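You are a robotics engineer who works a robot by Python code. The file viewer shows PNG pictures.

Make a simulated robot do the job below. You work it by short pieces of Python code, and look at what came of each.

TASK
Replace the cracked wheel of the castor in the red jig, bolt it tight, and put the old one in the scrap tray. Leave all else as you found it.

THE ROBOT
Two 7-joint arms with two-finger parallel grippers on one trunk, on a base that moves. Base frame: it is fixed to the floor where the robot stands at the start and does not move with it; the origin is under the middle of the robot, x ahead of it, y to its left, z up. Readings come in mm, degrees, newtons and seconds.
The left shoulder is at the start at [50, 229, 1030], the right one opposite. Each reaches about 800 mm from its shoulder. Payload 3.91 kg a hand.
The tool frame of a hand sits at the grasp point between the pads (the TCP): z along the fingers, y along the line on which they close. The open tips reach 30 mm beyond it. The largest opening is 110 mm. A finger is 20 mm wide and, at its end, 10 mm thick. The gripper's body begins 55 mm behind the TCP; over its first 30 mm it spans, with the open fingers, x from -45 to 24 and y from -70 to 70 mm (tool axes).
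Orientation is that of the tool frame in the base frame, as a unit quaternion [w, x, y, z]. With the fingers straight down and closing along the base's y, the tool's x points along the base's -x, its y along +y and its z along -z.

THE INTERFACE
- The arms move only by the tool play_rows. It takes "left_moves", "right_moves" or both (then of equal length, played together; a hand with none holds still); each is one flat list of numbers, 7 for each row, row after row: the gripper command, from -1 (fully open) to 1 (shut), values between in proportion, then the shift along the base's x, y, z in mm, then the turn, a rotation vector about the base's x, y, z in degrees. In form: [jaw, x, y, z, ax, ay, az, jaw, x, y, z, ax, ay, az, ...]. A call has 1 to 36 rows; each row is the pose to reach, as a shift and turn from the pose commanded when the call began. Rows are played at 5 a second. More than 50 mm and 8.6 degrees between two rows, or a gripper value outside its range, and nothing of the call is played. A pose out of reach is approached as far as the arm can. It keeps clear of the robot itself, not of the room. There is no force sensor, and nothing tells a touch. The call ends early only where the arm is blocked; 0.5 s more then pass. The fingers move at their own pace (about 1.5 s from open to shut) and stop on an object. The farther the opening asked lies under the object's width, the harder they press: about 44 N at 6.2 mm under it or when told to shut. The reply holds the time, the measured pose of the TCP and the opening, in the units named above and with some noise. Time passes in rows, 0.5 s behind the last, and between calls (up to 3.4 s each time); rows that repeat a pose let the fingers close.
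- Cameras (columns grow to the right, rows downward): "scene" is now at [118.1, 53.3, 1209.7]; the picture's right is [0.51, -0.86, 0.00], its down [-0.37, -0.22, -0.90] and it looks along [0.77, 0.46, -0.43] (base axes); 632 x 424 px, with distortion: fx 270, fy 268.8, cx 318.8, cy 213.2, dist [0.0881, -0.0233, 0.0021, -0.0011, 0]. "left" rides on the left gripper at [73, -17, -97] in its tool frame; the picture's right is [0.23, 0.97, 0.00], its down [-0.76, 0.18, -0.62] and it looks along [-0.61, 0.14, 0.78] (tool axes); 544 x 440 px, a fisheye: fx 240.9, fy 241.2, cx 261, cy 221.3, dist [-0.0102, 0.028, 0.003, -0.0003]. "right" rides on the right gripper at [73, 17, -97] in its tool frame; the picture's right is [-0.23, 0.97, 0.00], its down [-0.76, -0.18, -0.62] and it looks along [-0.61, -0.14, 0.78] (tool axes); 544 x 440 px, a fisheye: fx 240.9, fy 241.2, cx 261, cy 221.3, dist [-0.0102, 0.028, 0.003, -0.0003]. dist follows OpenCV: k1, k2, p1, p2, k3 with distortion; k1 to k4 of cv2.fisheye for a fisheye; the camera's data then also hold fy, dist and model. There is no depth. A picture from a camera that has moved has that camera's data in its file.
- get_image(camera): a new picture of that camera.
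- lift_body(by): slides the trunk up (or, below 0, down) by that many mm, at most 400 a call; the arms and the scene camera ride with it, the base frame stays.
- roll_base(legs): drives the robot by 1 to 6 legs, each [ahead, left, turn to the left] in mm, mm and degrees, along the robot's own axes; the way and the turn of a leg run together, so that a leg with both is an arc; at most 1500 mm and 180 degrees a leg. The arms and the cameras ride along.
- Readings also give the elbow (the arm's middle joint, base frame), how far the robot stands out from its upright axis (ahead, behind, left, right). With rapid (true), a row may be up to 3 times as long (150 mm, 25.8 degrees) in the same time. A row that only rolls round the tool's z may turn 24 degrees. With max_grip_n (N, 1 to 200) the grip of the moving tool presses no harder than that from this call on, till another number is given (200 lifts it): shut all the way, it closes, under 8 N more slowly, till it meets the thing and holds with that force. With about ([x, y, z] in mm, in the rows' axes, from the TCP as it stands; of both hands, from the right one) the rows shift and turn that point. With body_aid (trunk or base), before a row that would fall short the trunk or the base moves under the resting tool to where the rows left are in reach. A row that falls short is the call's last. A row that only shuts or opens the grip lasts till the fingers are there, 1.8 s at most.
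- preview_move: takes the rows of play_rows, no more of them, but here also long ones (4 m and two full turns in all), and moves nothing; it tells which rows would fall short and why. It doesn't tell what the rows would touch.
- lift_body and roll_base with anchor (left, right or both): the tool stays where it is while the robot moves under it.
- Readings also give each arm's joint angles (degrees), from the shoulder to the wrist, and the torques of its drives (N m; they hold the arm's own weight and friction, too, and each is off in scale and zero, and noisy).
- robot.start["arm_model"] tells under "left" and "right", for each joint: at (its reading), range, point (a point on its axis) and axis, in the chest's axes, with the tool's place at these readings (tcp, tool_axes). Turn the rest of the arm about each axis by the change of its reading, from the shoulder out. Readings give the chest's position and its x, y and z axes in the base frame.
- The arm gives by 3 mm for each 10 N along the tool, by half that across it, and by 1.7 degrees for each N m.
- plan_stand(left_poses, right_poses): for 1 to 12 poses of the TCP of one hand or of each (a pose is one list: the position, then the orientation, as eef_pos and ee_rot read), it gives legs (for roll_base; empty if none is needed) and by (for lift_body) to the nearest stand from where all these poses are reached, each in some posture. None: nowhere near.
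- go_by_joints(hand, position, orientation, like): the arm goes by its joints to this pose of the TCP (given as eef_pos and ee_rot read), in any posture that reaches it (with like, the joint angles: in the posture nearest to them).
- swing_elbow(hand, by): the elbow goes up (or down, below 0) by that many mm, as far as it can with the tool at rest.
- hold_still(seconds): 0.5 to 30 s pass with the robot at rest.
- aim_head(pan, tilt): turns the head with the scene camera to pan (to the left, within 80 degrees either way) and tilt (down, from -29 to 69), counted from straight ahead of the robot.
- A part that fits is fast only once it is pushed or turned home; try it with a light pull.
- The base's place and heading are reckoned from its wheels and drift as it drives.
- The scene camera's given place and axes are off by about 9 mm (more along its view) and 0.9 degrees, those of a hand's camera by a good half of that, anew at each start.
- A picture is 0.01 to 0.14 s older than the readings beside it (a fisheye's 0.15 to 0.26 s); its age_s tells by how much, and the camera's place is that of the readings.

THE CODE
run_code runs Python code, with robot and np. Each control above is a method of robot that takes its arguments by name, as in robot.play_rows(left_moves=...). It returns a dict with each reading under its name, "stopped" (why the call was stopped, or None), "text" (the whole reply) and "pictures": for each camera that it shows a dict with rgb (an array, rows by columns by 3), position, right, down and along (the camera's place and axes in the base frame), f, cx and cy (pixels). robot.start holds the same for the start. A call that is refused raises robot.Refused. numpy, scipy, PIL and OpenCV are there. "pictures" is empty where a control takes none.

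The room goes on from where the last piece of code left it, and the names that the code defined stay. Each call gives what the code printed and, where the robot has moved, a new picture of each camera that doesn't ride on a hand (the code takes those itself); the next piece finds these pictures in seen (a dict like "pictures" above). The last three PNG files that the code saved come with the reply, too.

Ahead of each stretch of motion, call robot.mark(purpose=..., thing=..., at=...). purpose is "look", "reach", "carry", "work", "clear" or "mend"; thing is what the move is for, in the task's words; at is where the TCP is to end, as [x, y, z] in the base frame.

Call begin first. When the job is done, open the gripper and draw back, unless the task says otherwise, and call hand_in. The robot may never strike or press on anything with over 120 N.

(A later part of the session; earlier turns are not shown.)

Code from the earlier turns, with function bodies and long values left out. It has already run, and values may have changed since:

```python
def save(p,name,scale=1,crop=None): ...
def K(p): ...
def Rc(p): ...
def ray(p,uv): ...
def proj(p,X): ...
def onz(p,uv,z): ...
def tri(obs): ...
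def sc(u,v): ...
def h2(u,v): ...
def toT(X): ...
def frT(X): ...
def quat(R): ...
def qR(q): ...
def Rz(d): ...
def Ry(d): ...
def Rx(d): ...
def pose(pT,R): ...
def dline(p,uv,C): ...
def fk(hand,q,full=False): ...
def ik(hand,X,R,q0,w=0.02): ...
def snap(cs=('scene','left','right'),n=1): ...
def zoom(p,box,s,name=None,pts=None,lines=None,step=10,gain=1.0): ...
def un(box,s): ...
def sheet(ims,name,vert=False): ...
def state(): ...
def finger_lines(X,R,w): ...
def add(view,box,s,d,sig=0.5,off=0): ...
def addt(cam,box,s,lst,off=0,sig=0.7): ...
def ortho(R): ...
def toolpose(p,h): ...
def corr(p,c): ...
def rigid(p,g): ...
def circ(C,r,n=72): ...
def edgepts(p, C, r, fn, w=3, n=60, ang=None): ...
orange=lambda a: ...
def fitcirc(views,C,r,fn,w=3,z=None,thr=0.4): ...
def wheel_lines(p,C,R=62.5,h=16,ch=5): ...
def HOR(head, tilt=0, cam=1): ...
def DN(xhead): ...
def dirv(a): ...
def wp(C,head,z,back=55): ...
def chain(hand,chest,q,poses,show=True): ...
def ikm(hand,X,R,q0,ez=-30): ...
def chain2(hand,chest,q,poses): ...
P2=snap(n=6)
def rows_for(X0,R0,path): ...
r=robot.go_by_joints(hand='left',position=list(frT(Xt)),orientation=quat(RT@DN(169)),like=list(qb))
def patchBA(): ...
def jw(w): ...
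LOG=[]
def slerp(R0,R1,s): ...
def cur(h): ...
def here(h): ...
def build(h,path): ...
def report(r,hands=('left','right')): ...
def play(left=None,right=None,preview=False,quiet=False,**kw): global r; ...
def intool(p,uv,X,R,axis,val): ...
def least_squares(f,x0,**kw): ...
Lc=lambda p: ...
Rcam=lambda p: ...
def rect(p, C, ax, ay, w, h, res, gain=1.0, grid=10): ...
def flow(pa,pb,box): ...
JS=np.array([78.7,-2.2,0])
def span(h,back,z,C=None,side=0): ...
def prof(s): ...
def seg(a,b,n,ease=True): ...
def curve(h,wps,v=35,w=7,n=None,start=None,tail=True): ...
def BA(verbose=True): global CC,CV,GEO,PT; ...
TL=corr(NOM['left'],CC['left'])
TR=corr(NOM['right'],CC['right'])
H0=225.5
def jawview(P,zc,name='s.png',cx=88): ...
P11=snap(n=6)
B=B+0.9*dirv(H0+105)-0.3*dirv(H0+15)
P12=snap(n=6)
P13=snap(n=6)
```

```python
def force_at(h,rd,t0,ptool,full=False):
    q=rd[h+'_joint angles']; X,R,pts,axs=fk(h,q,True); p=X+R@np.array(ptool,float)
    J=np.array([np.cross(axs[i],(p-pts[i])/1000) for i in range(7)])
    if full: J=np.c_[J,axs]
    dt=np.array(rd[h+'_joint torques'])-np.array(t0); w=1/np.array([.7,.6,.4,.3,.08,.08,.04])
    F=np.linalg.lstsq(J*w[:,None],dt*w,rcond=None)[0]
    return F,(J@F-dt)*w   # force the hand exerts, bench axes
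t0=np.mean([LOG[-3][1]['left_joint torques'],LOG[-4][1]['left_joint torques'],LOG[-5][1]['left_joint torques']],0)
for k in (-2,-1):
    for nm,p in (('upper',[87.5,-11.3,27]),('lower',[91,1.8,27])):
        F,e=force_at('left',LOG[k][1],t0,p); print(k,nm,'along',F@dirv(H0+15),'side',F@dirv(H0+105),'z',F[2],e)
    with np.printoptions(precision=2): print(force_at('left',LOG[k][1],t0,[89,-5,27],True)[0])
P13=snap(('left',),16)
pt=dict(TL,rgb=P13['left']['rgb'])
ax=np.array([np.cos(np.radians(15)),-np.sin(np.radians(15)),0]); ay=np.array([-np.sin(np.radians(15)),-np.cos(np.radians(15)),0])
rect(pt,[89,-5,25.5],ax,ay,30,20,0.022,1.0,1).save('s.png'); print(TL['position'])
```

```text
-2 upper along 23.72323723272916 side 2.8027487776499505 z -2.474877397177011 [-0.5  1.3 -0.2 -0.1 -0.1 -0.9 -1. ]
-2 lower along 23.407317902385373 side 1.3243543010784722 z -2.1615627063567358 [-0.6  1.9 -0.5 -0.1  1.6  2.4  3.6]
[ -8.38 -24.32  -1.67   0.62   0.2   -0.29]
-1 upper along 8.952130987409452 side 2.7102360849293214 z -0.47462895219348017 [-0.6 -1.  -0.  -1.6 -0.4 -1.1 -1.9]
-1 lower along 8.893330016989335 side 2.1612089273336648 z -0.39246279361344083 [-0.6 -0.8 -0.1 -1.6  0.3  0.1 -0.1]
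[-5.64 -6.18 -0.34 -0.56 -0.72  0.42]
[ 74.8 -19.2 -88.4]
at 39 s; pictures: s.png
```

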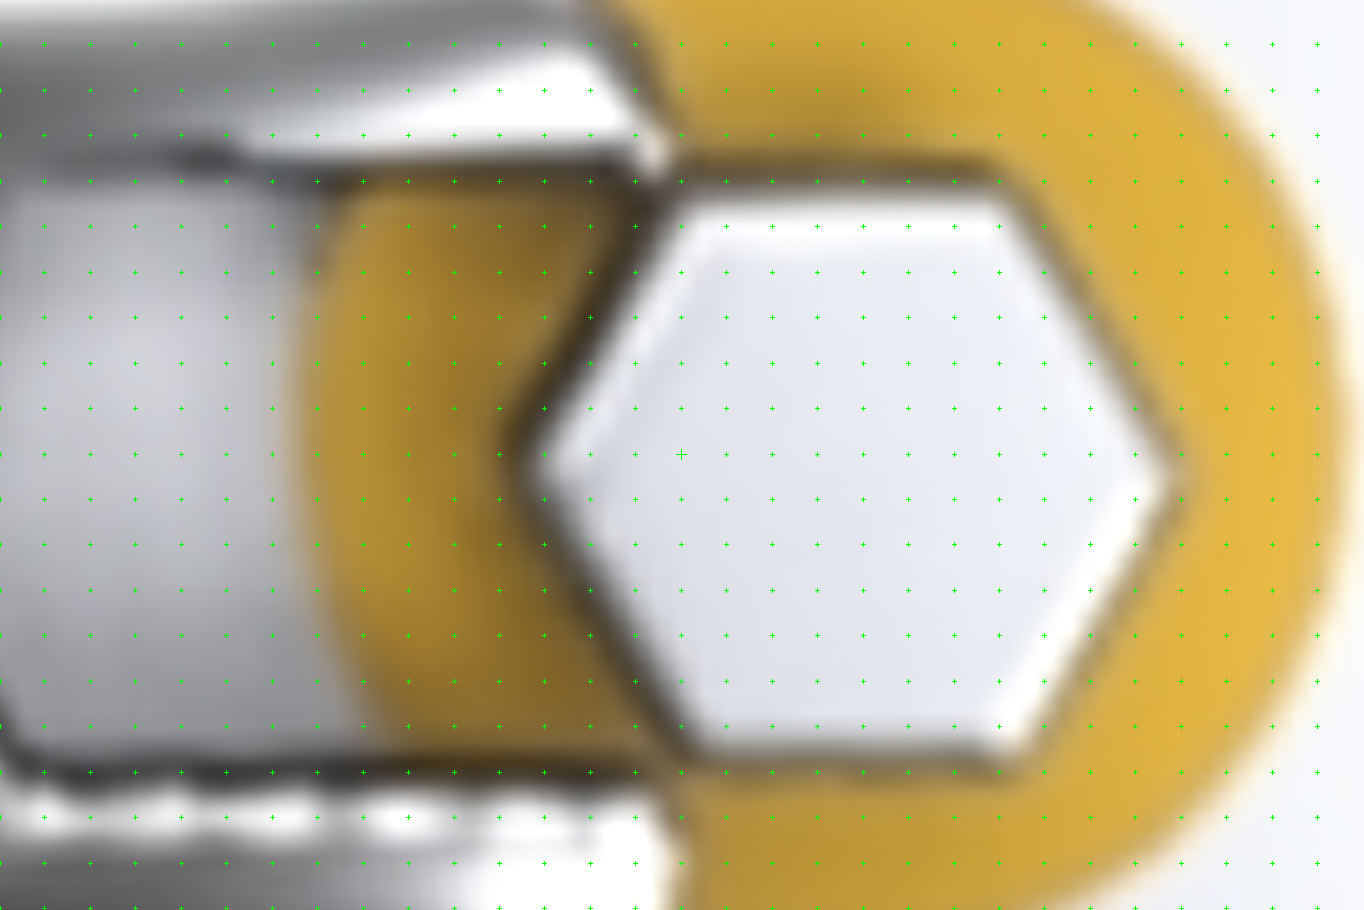

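```python
TIPD=10.8
def spanT(h0,back,z,side=0,th=0,C=None):
    # cocked by th about the middle of the jaw tips
    C=B if C is None else C
    T=np.r_[C[:2],z]-(back-TIPD)*dirv(h0+15)+side*dirv(h0+105); R=DN(h0+th)
    return (1,T-TIPD*dirv(h0+th+15)-R@JS,R)
play([spanT(H0,b,977.2,s,th) for b,s,th in ((13.5,.2,0),(15.6,-.3,1.5),(15.6,-.6,5),(15.2,-.6,8),(14.6,-.6,9),(14.5,.6,9),(14.5,1.6,9),(14.5,1.7,9))])
P14=snap(n=8); jawview(P14,977,cx=82)
F,e=force_at('left',r,t0,[91,1.8,27]); print('along',F@dirv(H0+15),'side',F@dirv(H0+105),F[2])
```

```text
left t 40.4 at [864.86 439.32 976.5 ] dev [-0.26  0.65 -0.7 ] rdev [ 0.13  0.3  -0.77] w 12.4 
   q [96.3, 15.9, -88.3, 84.1, -84.1, 94.2, -57.7] tq [14.88, -0.61, 7.0, -1.38, -0.54, -0.81, 0.38] elbow [ 737.  711. 1143.]
along 0.8639406083334581 side 4.0734622252009 -0.5867225301800792
at 40 s; pictures: scene, s.png
```

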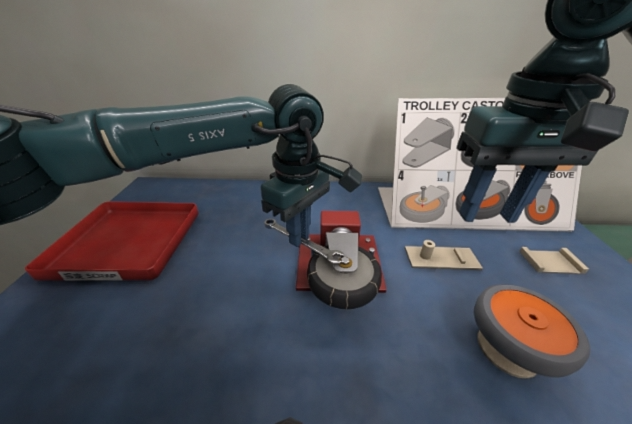

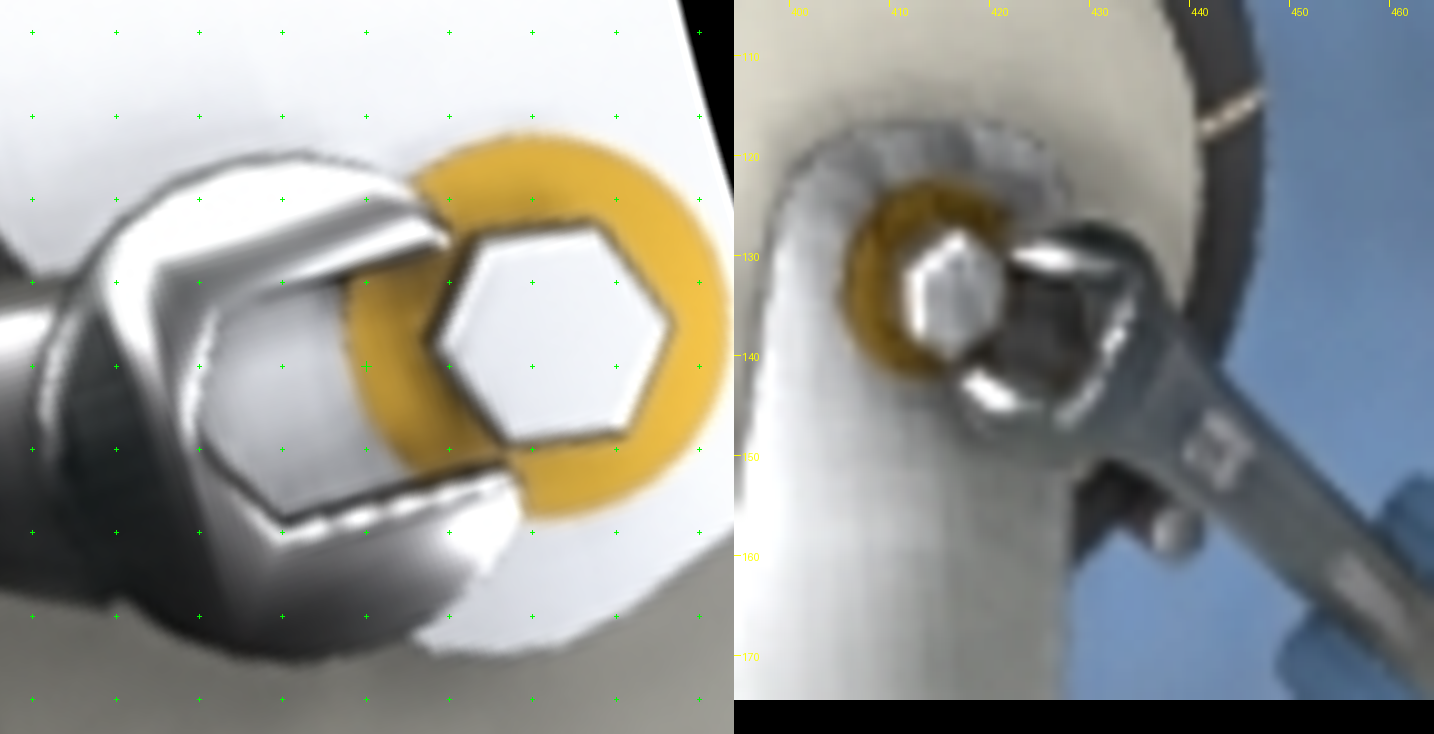

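```python
play([spanT(H0,b,977.2,s,th) for b,s,th in ((14.8,-.5,9),(14.7,-2.0,9),(13.9,-2.3,9),(13.6,-1.5,9),(13.4,-.6,8.5),(12.5,-.5,7),(11.5,-.7,4.5),(10.5,-.9,2.5),(10.2,-1,2),(10.2,-1,2))])
P15=snap(n=8); jawview(P15,977,cx=82)
def fs(h0,p=[85,-4,27]):
    F,e=force_at('left',r,t0,p); print('along %.1f side %.1f z %.1f'%(F@dirv(h0+15),F@dirv(h0+105),F[2]),e)
fs(H0)
```

```text
left t 42.5 at [871.44 432.52 976.8 ] dev [ 1.94  2.64 -0.4 ] rdev [ 0.51 -0.08  0.06] w 12.4 
   q [96.3, 14.1, -88.3, 81.5, -84.8, 94.6, -64.7] tq [15.29, -3.13, 7.54, 1.14, 0.92, -1.29, 0.22] elbow [ 738.  698. 1145.]
along 7.3 side 1.4 z -0.4 [-0.9 -0.5  0.2 -1.3  0.4  0.4  0.3]
at 43 s; pictures: scene, s.png
```

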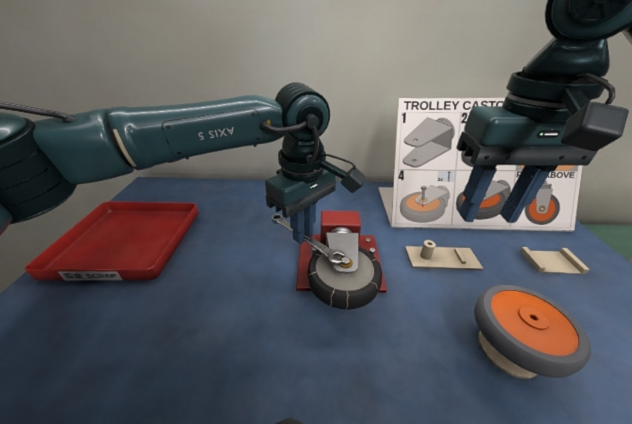

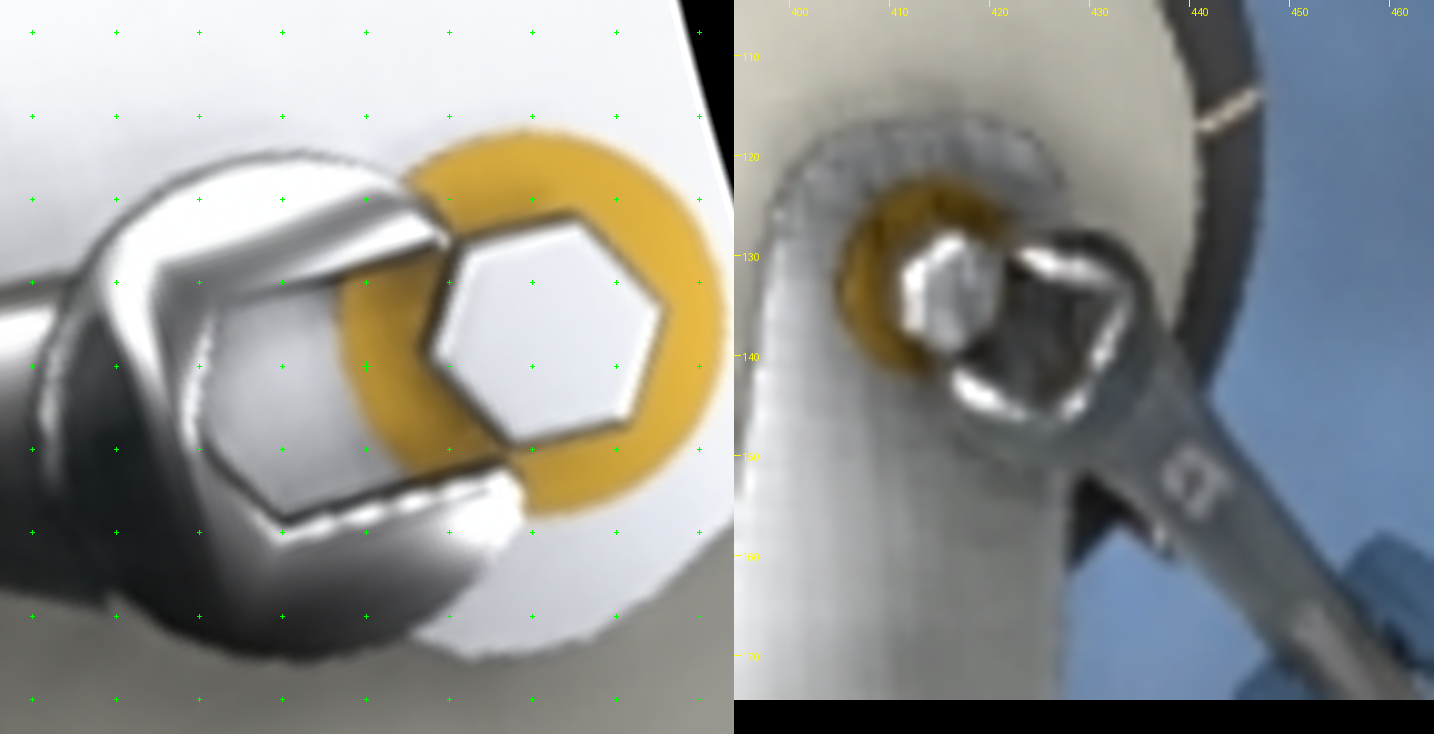

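```python
play([spanT(H0,b,977.2,s,th) for b,s,th in ((14,-.6,3),(15,-.4,7),(14.6,-.3,9),(13.9,0,9),(13.7,1,9),(13.7,2,8),(13.5,2.2,6),(12.8,2.2,4),(11.8,2.1,2.5),(10.8,2,1.5),(10.2,1.8,1),(10,1.8,1))])
P16=snap(n=8); jawview(P16,977,cx=82); fs(H0)
```

```text
left t 45.0 at [875.27 431.76 975.3 ] dev [ 2.23  4.44 -1.9 ] rdev [ 0.3   0.21 -0.69] w 12.4 
   q [96.0, 13.6, -88.1, 80.3, -84.7, 94.6, -67.1] tq [14.83, -3.21, 7.58, -0.07, 0.23, -1.58, 0.5] elbow [ 738.  700. 1141.]
along 6.2 side 4.6 z -1.5 [-0.1  0.7 -0.6 -0.6  0.3 -0.3 -0.2]
at 45 s; pictures: scene, s.png
```

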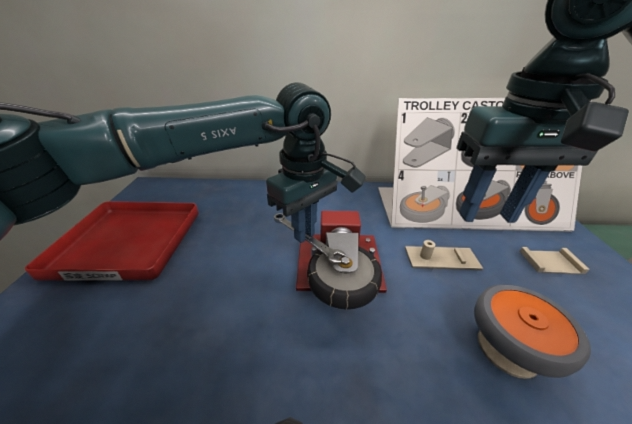

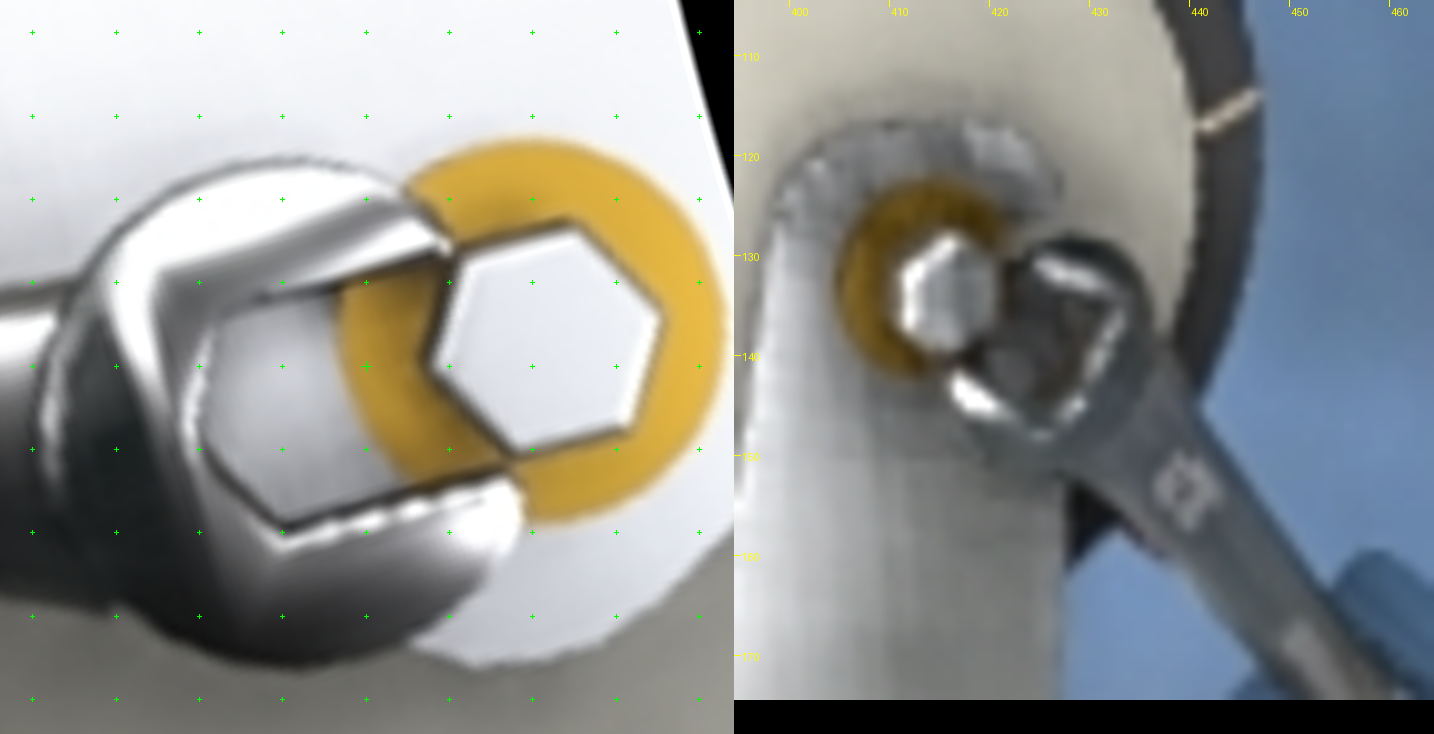

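```python
play([spanT(H0,b,977.2,s,th) for b,s,th in ((13.5,.5,2),(15.2,-.8,7),(15.2,-1.6,12),(14.4,-1.6,13),(13.8,-1.4,13),(13.7,-.4,13),(13.6,.6,13),(13.6,1.2,13),(13.6,1.3,13),(13.6,1.3,13),(13.6,1.3,13))])
P17=snap(n=12); fs(H0,[91,1.8,27])
def fine(P,zc,name='s.png',c=(89,-5)):
    pt=dict(TL,rgb=P['left']['rgb']); rect(pt,[c[0],c[1],25.5],ax,ay,36,26,0.028,1.0,1).save(name)
fine(P17,977)
```

```text
left t 47.3 at [857.67 441.54 977.2 ] dev [-1.28  0.32  0.  ] rdev [ 0.17  0.19 -0.89] w 12.4 
   q [96.1, 17.0, -88.1, 86.3, -84.2, 94.2, -52.6] tq [15.08, -0.34, 6.87, -0.91, -0.54, -0.75, 0.36] elbow [ 737.  716. 1145.]
along 1.0 side 3.8 z -1.0 [ 0.3 -0.2 -0.7 -1.   0.3 -0.2 -0.2]
at 47 s; pictures: scene, s.png
```

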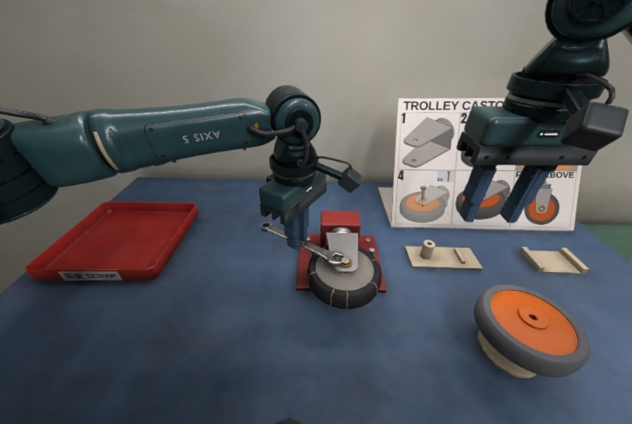

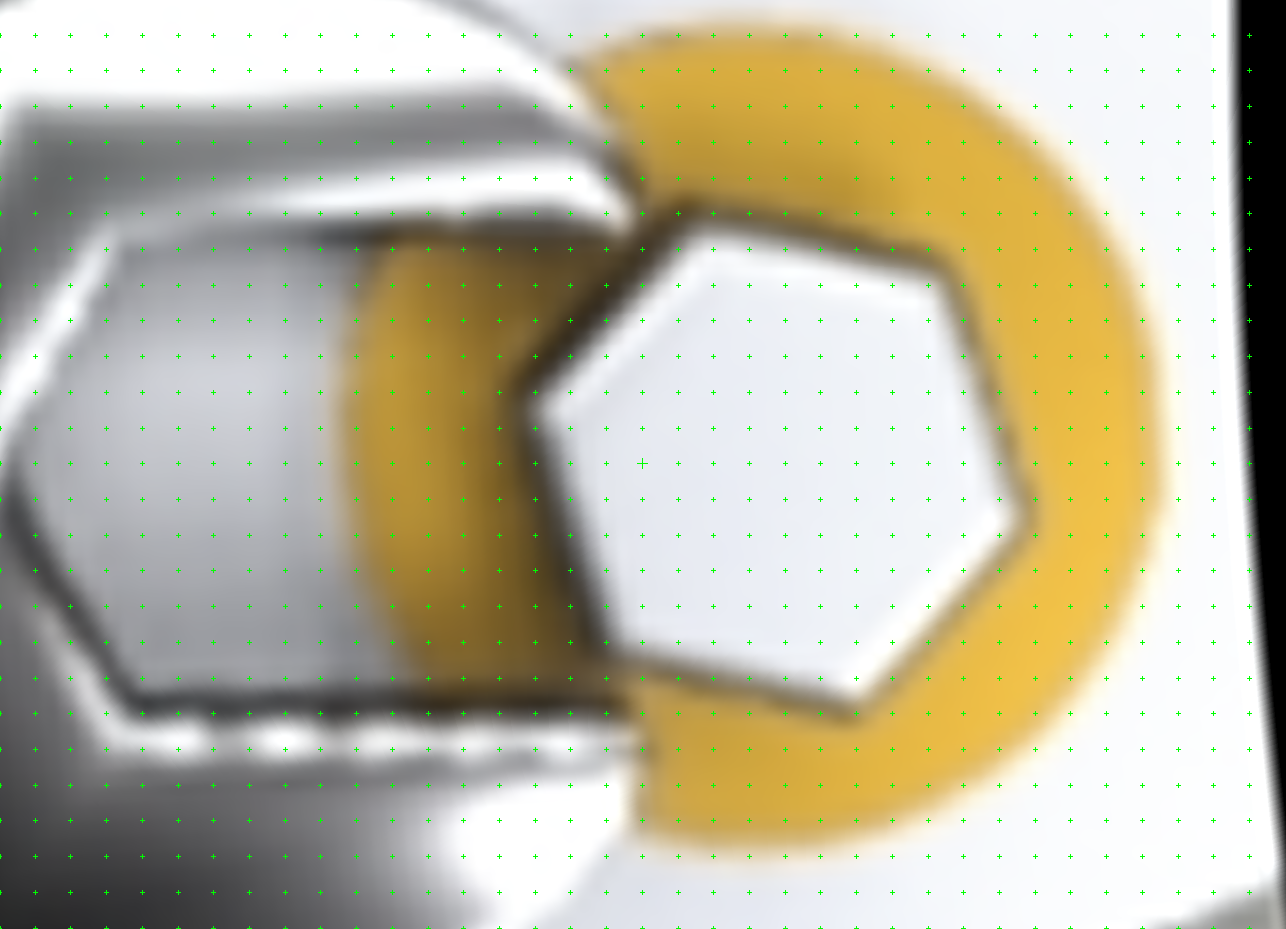

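```python
play([spanT(H0,b,z,s,th) for b,s,th,z in ((14.5,0,11,977.6),(15.5,-.2,7,978.6),(15.6,0,3,979),(15.4,0,0,979),(14.5,0,0,979),(13.3,0,0,979),(12,0,0,979),(11,0,0,979),(10.6,0,0,979),(10.5,0,0,979))])
P18=snap(n=12); fs(H0); fine(P18,979)
```

```text
left t 49.4 at [874.3  430.65 978.4 ] dev [ 1.41  3.02 -0.6 ] rdev [ 0.47  0.02 -0.2 ] w 12.4 
   q [96.1, 13.4, -87.9, 80.2, -85.0, 95.0, -67.5] tq [13.95, -2.83, 7.31, 0.07, 0.69, -1.36, 0.28] elbow [ 741.  697. 1143.]
along 6.7 side 2.4 z -1.0 [ 0.9 -0.5  0.1  1.1 -0.2  0.7  1. ]
at 49 s; pictures: scene, s.png
```

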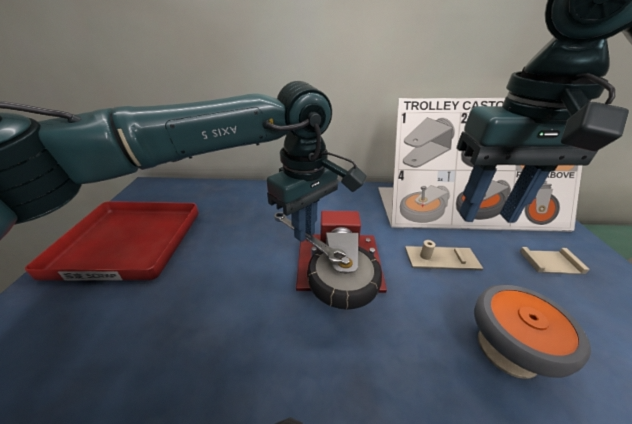

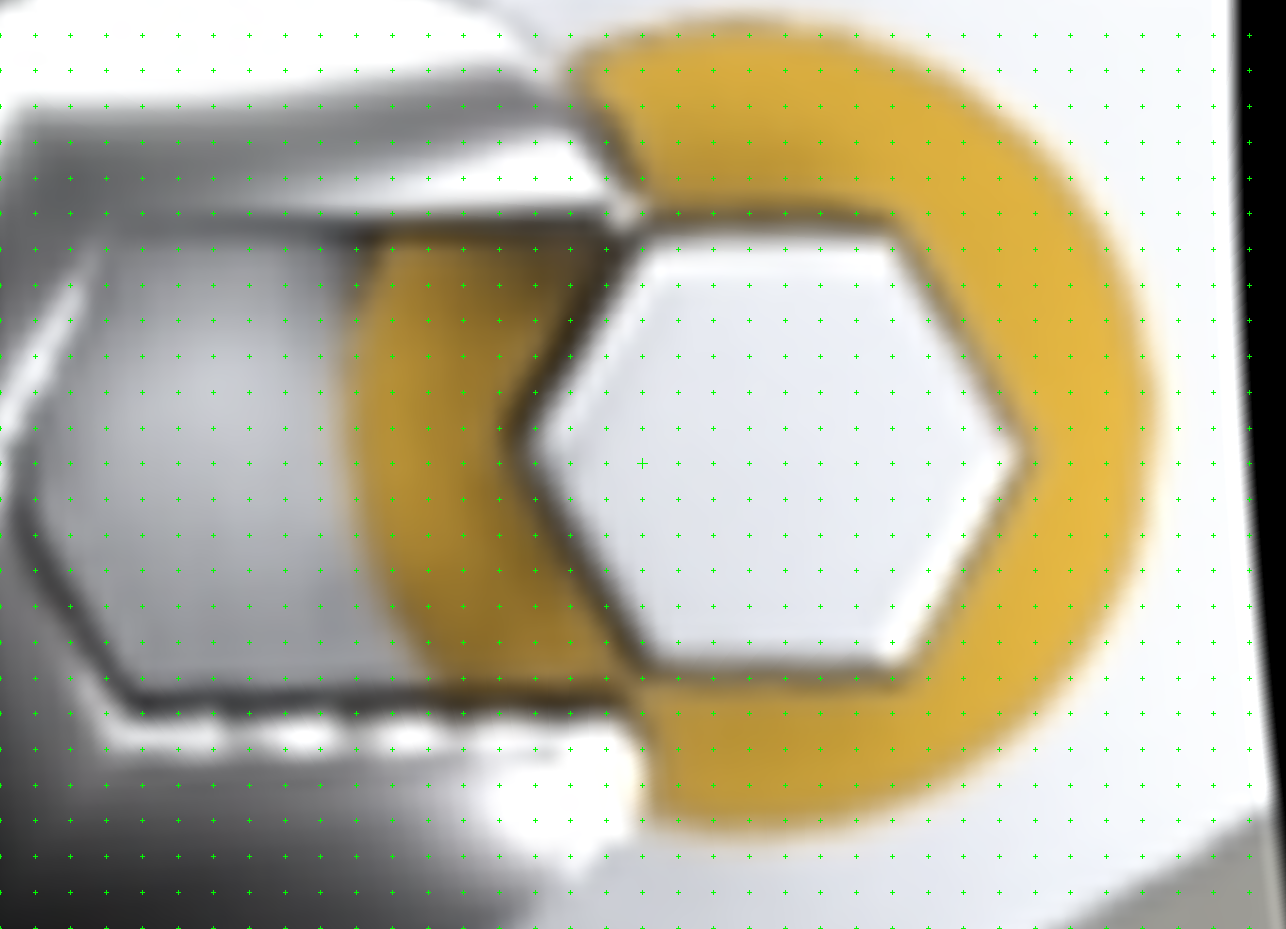

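```python
pth=[span(H0+th,b,z,side=s) for th,b,s,z in ((0,15,-.2,978.5),(3,18,-.4,978),(10,18.5,-.4,977.5),(18,18.5,-.4,977.5),(25,18.5,-.4,977.5),(29,18.3,-.4,977.5),(30,17.3,-.4,977.5),(30,15.5,-.4,977.5),(30,13.5,-.4,977.5),(30,12,-.4,977.5),(30,11,-.4,977.5),(30,10.5,-.4,977.5),(30,10.5,-.4,977.5))]
play(pth)
P19=snap(n=12); fs(H0+30); fine(P19,977.5)
```

```text
left t 52.3 at [831.71 451.44 978.  ] dev [0.49 3.38 0.5 ] rdev [ 0.39  0.24 -0.21] w 12.4 
   q [96.6, 20.1, -87.9, 94.0, -83.5, 94.5, -30.5] tq [14.13, -4.01, 7.72, -0.52, 0.09, -1.89, 0.33] elbow [ 732.  731. 1145.]
along 9.3 side 1.5 z -2.1 [ 0.7  1.3 -0.8  0.5 -0.4 -0.6 -0.8]
at 52 s; pictures: scene, s.png
```

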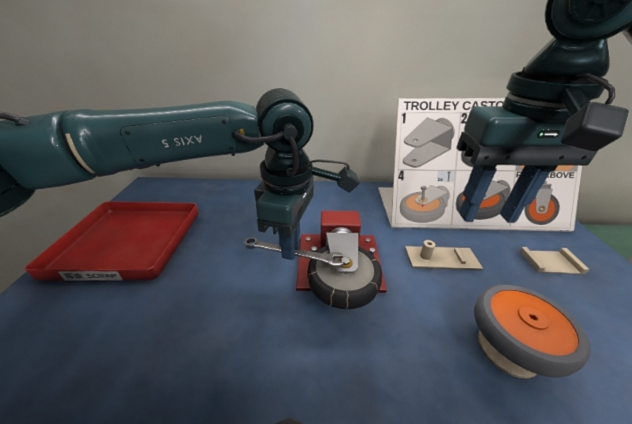

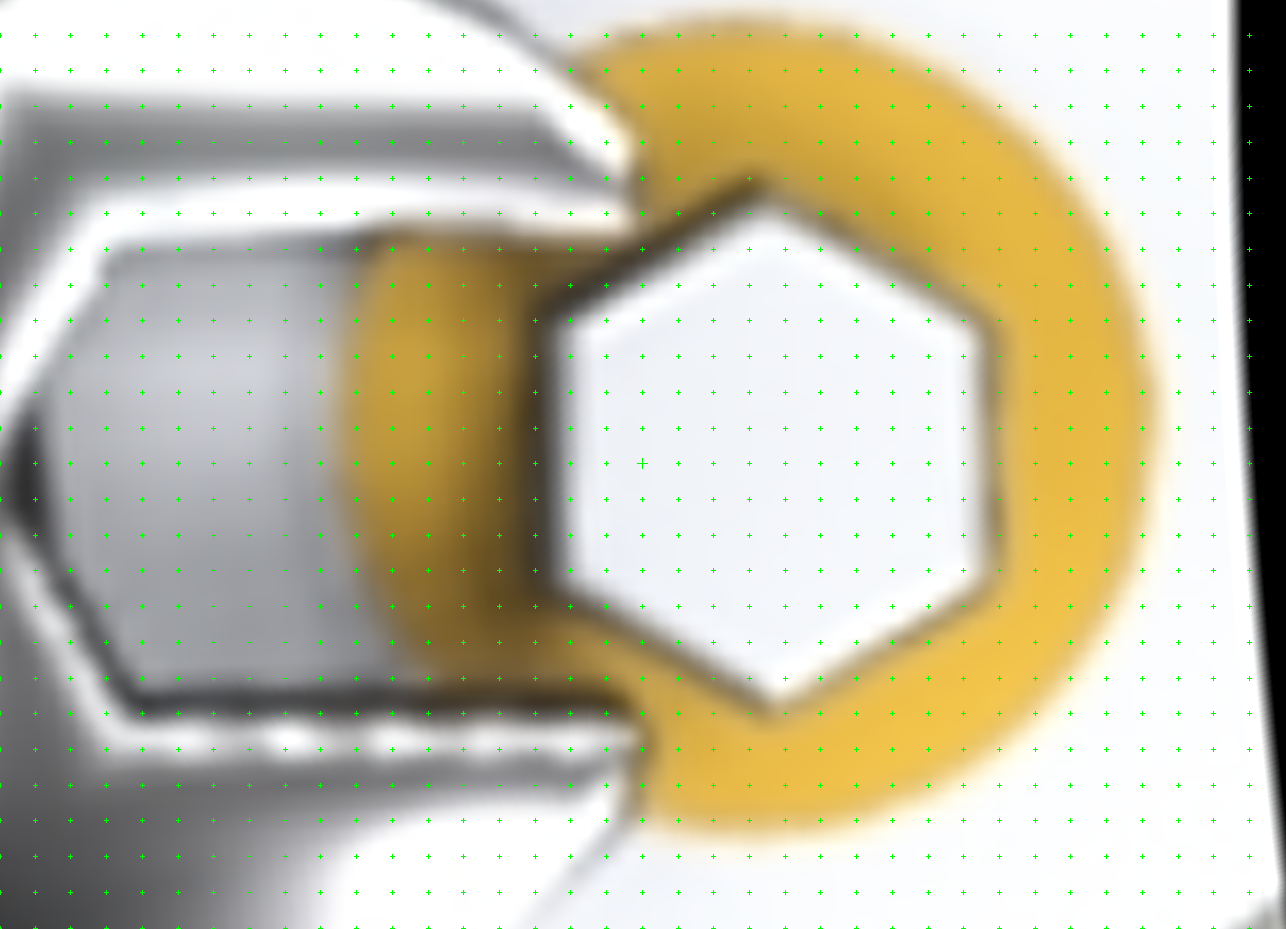

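```python
pl=curve('left',[span(H0+30,35,984),(1,[880,545,1005],DN(232)),(1,[950,600,1000],DN(195))],v=32,w=7)
BR=np.array([813.8,361.7,0])
pr=[here('right')]*3+curve('right',[(jw(30),[803,290,1060],DN(150)),(jw(26),BR+[0,0,992],DN(120.5))],v=30,w=7)
print(len(pl),len(pr))
robot.mark(purpose='reach',thing='bolt',at=list(frT(BR+[0,0,977])))
play(pl,pr+[pr[-1]])
P20=snap(n=8); save(P20['right'],'r.png',2)
pt=dict(TR,rgb=P20['right']['rgb'])
rect(pt,[0,0,992-950.9],[0,1,0],[1,0,0],50,50,0.06,1.0,5).save('s.png')
```

```text
13 15
left t 55.8 at [ 951.63  601.49 1000.1 ] dev [1.63 1.49 0.1 ] rdev [ 0.   -0.11  0.06] w 12.4 
   q [96.7, 29.7, -86.7, 70.2, -86.9, 98.1, -124.0] tq [16.1, -1.17, 5.97, -0.31, -0.06, -0.02, 0.07] elbow [ 715.  781. 1146.]
right t 55.8 at [813.64 362.34 992.2 ] dev [-0.16  0.64  0.2 ] rdev [ 0.16  0.03 -0.13] w 25.9 
   q [111.4, 23.1, -103.1, 99.8, 108.8, -82.6, 132.7] tq [9.93, 2.17, 5.58, -1.25, -0.04, 0.07, 0.0] elbow [ 707.   85. 1215.]
at 56 s; pictures: scene, r.png, s.png
```

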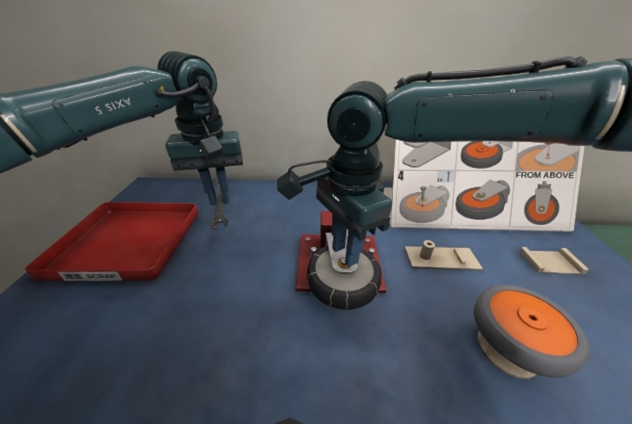

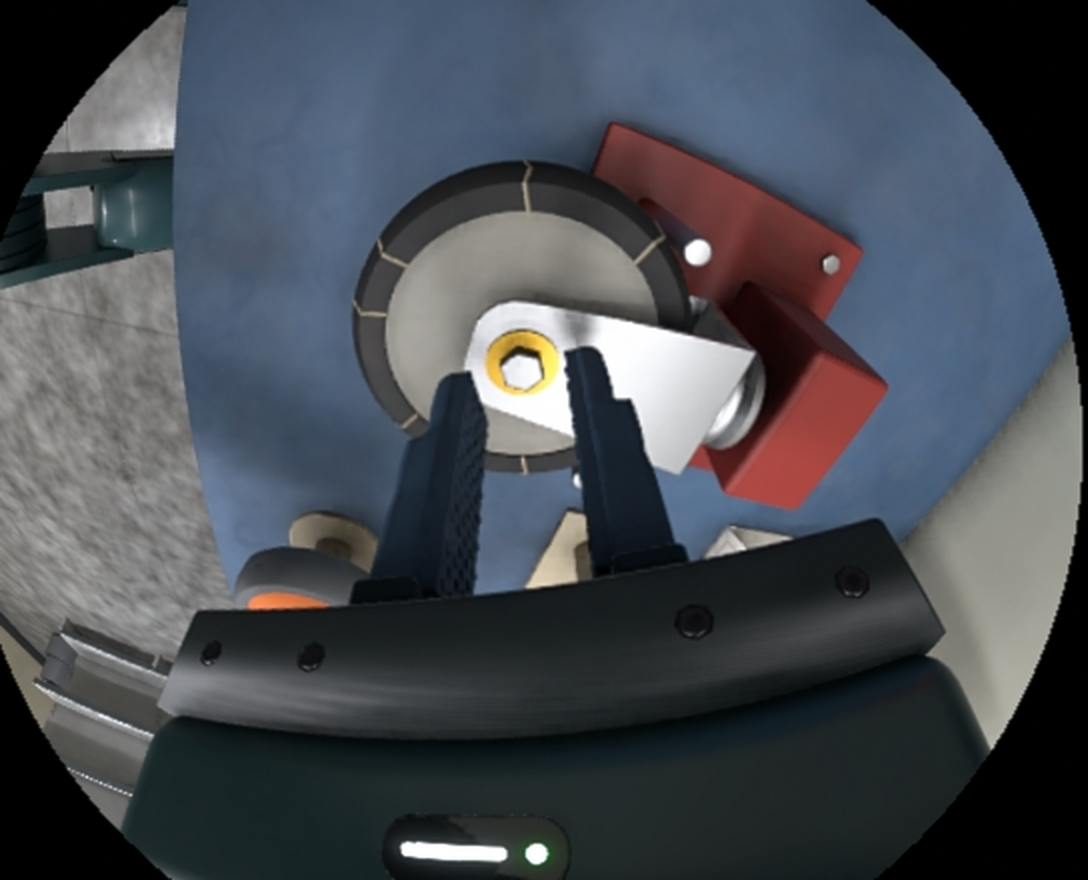

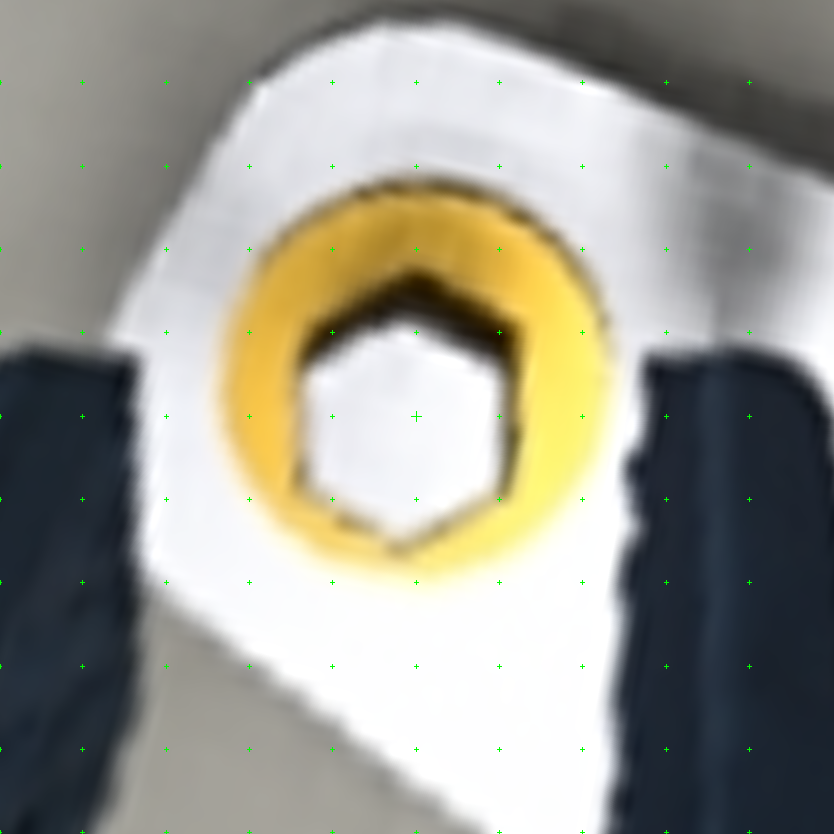

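```python
tr0=np.array(r['right_joint torques'])
BR=np.array([813.5,360.8,0])
play(None,seg(here('right'),(jw(20),BR+[0,0,975.5],DN(120.5)),5))
print(force_at('right',r,tr0,[0,0,30]))
```

```text
right t 57.0 at [815.48 360.49 977.2 ] dev [ 1.98 -0.31  1.7 ] rdev [ 0.    0.   -0.02] w 20.0 
   q [111.3, 23.1, -105.3, 100.5, 108.3, -80.4, 132.7] tq [8.97, 2.05, 4.25, -0.93, -0.05, 0.11, -0.06] elbow [ 709.   80. 1211.]
(array([ 0.1,  0.1, -3.8]), array([-0.7, -0.2,  0.5,  0. , -0.1, -0.1,  1.5]))
at 57 s; pictures: scene
```

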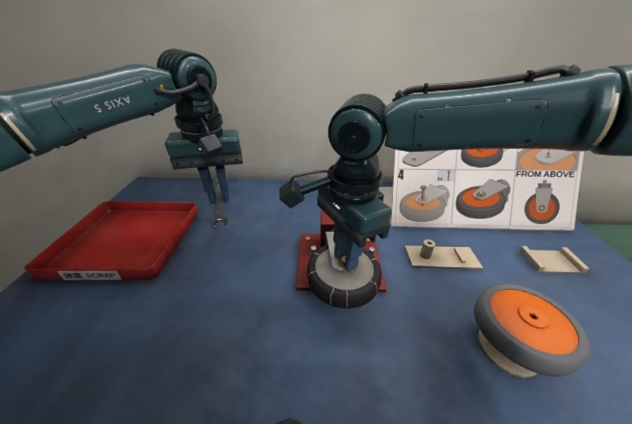

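```python
ZB=977.4
play(None,[(jw(18),BR+[0,0,ZB],DN(120.5)),(1,BR+[0,0,ZB],DN(120.5)),(1,BR+[0,0,ZB],DN(120.5))],max_grip_n=200)
print(force_at('right',r,tr0,[0,0,30]))
P21=snap(('right',),8)
def rv(P,z=26,name=None,gain=1.0):
    im=rect(dict(TR,rgb=P['right']['rgb']),[0,0,z],[0,1,0],[1,0,0],50,50,0.07,gain,5)
    if name: im.save(name)
    return im
rv(P21,26,'s.png',1.3)
```

```text
right t 58.1 at [814.53 361.73 975.7 ] dev [ 1.03  0.93 -1.7 ] rdev [ 0.    0.   -0.02] w 13.5 
   q [111.3, 23.0, -105.2, 100.5, 108.2, -80.4, 132.8] tq [9.42, 1.63, 4.6, -1.25, 0.03, 0.18, 0.09] elbow [ 709.   80. 1211.]
(array([-0. ,  0.5, -2.6]), array([-0.7,  0.4,  0.8,  0.9, -0.4, -0.1, -2.2]))
at 58 s; pictures: scene, s.png
```

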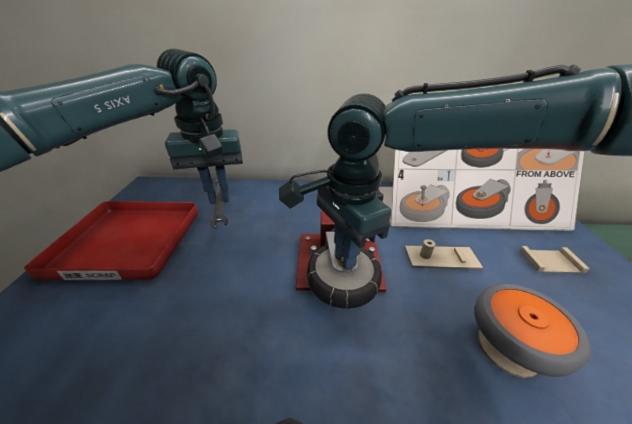

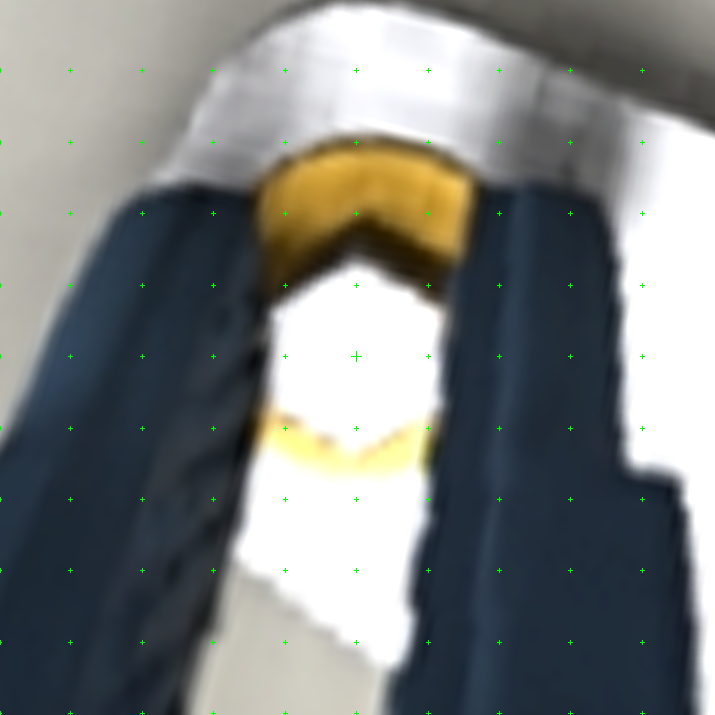

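```python
robot.mark(purpose='work',thing='bolt',at=list(frT(BR+[0,0,ZB])))
play(None,[(1,BR+[0,0,ZB+.2],DN(120.5+a)) for a in (2,6,11,16,20,23,24,24)])
print(force_at('right',r,tr0,[0,0,30]))
P22=snap(('right',),8); rv(P22,26,'s.png',1.0)
```

```text
right t 59.7 at [814.55 361.83 975.8 ] dev [ 1.05  1.03 -1.8 ] rdev [-0.05 -0.1  -0.17] w 13.5 
   q [109.1, 23.6, -102.3, 100.7, 106.3, -82.5, 109.6] tq [10.51, 2.1, 6.12, -0.68, 0.45, -0.12, -0.02] elbow [ 711.   81. 1201.]
(array([-2.4, -0.2,  2.2]), array([-0.2, -0.2,  0.1, -0. , -0. , -0.1,  0.5]))
at 60 s; pictures: scene, s.png
```

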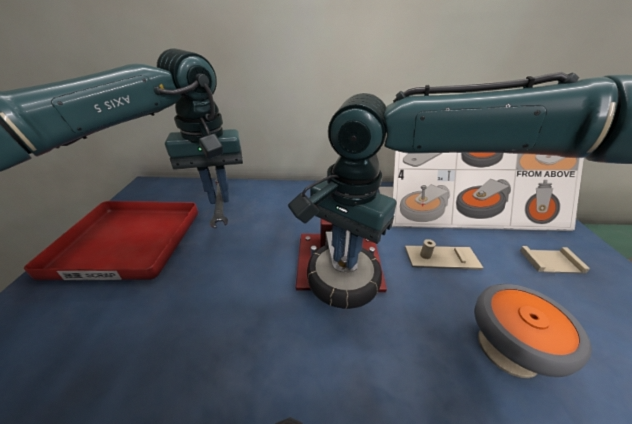

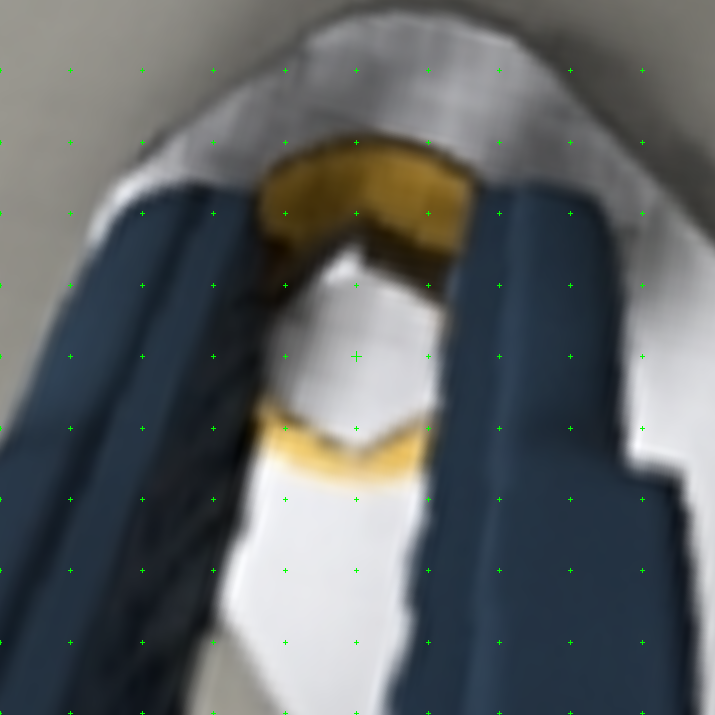

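```python
SP=np.array([1004.5,623.8,0])
robot.mark(purpose='carry',thing='spanner',at=list(frT(SP+[0,0,880.5])))
play(curve('left',[(1,SP+[-6,-3,915],DN(170)),(1,SP+[0,0,880.3],DN(167.6))],v=26,w=6))
robot.mark(purpose='clear',thing='spanner',at=list(frT([960,630,990])))
play([(jw(34),SP+[0,0,880.5],DN(167.6))]+curve('left',[(jw(40),SP+[-1,0,905],DN(167.6)),(jw(60),[955,635,990],DN(178))],start=(jw(34),SP+[0,0,880.5],DN(167.6)),v=30))
P23=snap(n=4); save(P23['left'],'l.png',1.5)
sheet([zoom(P2['scene'],(195,200,255,265),8),zoom(P23['scene'],(195,200,255,265),8)],'s.png')
```

```text
left t 62.6 at [1004.61  623.98  881.6 ] dev [0.11 0.18 1.3 ] rdev [-0.19 -0.31  0.26] w 12.4 
   q [86.1, 22.8, -89.7, 50.3, -92.0, 86.4, -164.6] tq [16.29, -0.14, 4.25, 0.71, 0.01, 0.17, 0.04] elbow [ 729.  745. 1090.]
left t 65.1 at [955.56 634.22 989.5 ] dev [ 0.56 -0.78 -0.5 ] rdev [ 0.03  0.23 -0.16] w 59.1 
   q [95.7, 33.1, -86.3, 69.4, -87.8, 98.1, -145.4] tq [15.47, -0.8, 5.62, -0.12, -0.05, 0.02, 0.02] elbow [ 706.  794. 1135.]
at 65 s; pictures: scene, l.png, s.png
```

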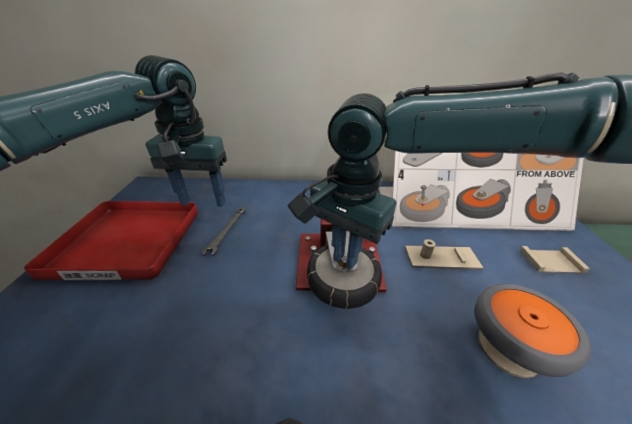

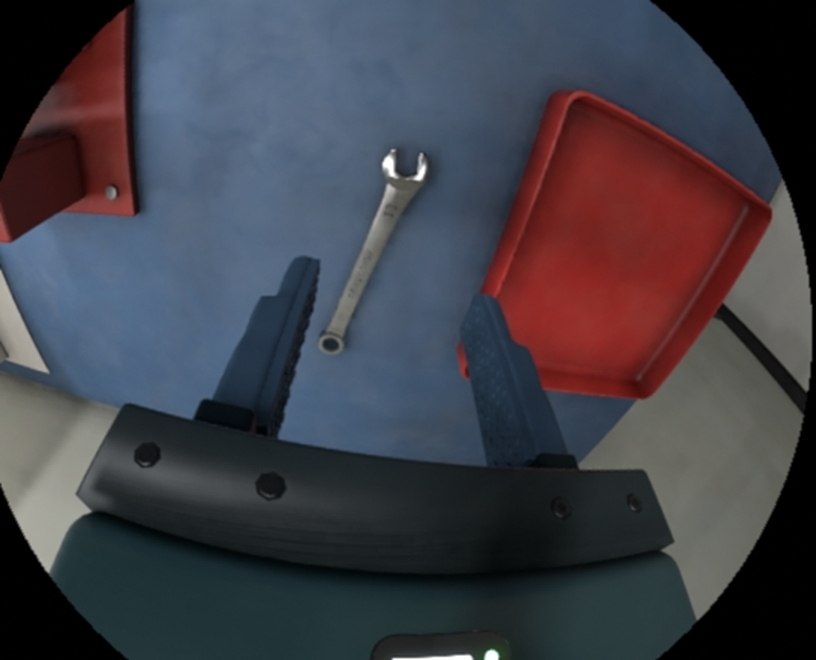

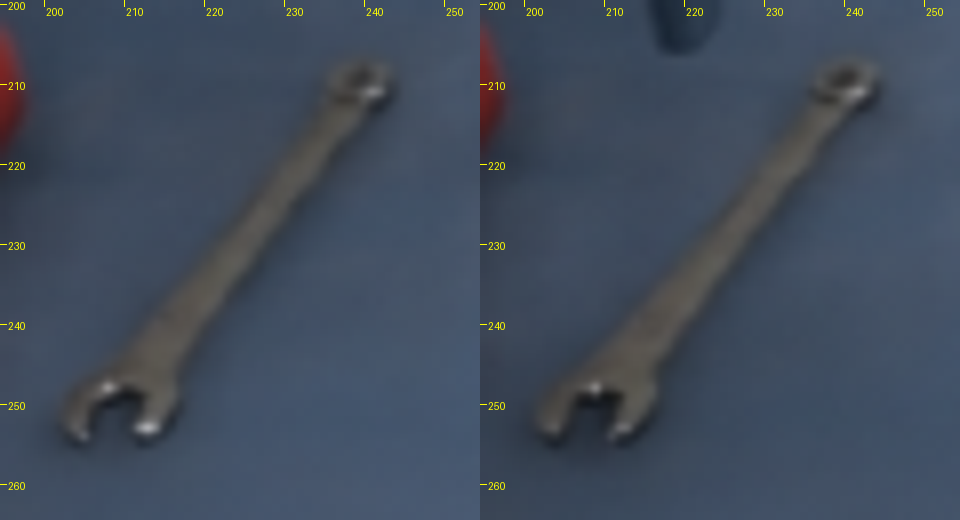

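```python
def roll(h0,h1,z0,z1,jaw=1,C=None,step=23.5):
    C=BR if C is None else C
    D=abs(h1-h0); m=max(int(np.ceil(D/step-1.6)),0); st=np.cumsum([.4,.8]+[1]*m+[.6,.2]); st=st/st[-1]
    return [(jaw,np.r_[C[:2],z0+s*(z1-z0)],DN(h0+s*(h1-h0))) for s in st]
robot.mark(purpose='work',thing='bolt',at=list(frT(BR+[0,0,ZB+1])))
pth=roll(144.5,420.5,ZB+.2,ZB+.2)
play(None,pth,preview=True)
play(None,pth)
print(force_at('right',r,tr0,[0,0,30]))
P24=snap(('right',),8); rv(P24,26,'s.png',1.0); save(P24['right'],'r.png',1.5)
```

```text
15 rows every row is in reach
right t 68.4 at [813.11 360.92 977.9 ] dev [-0.39  0.12  0.3 ] rdev [ 0.21  0.09 -0.09] w 13.5 
   q [95.9, 24.6, -86.7, 100.4, 96.5, -94.5, -164.2] tq [10.28, 2.17, 6.0, -0.46, -0.04, -0.07, -0.06] elbow [ 724.   76. 1140.]
(array([-0.5, -0.5,  1.2]), array([ 0.1,  0.2, -0.4, -2.5,  0.9,  0.1,  1.5]))
at 68 s; pictures: scene, s.png, r.png
```

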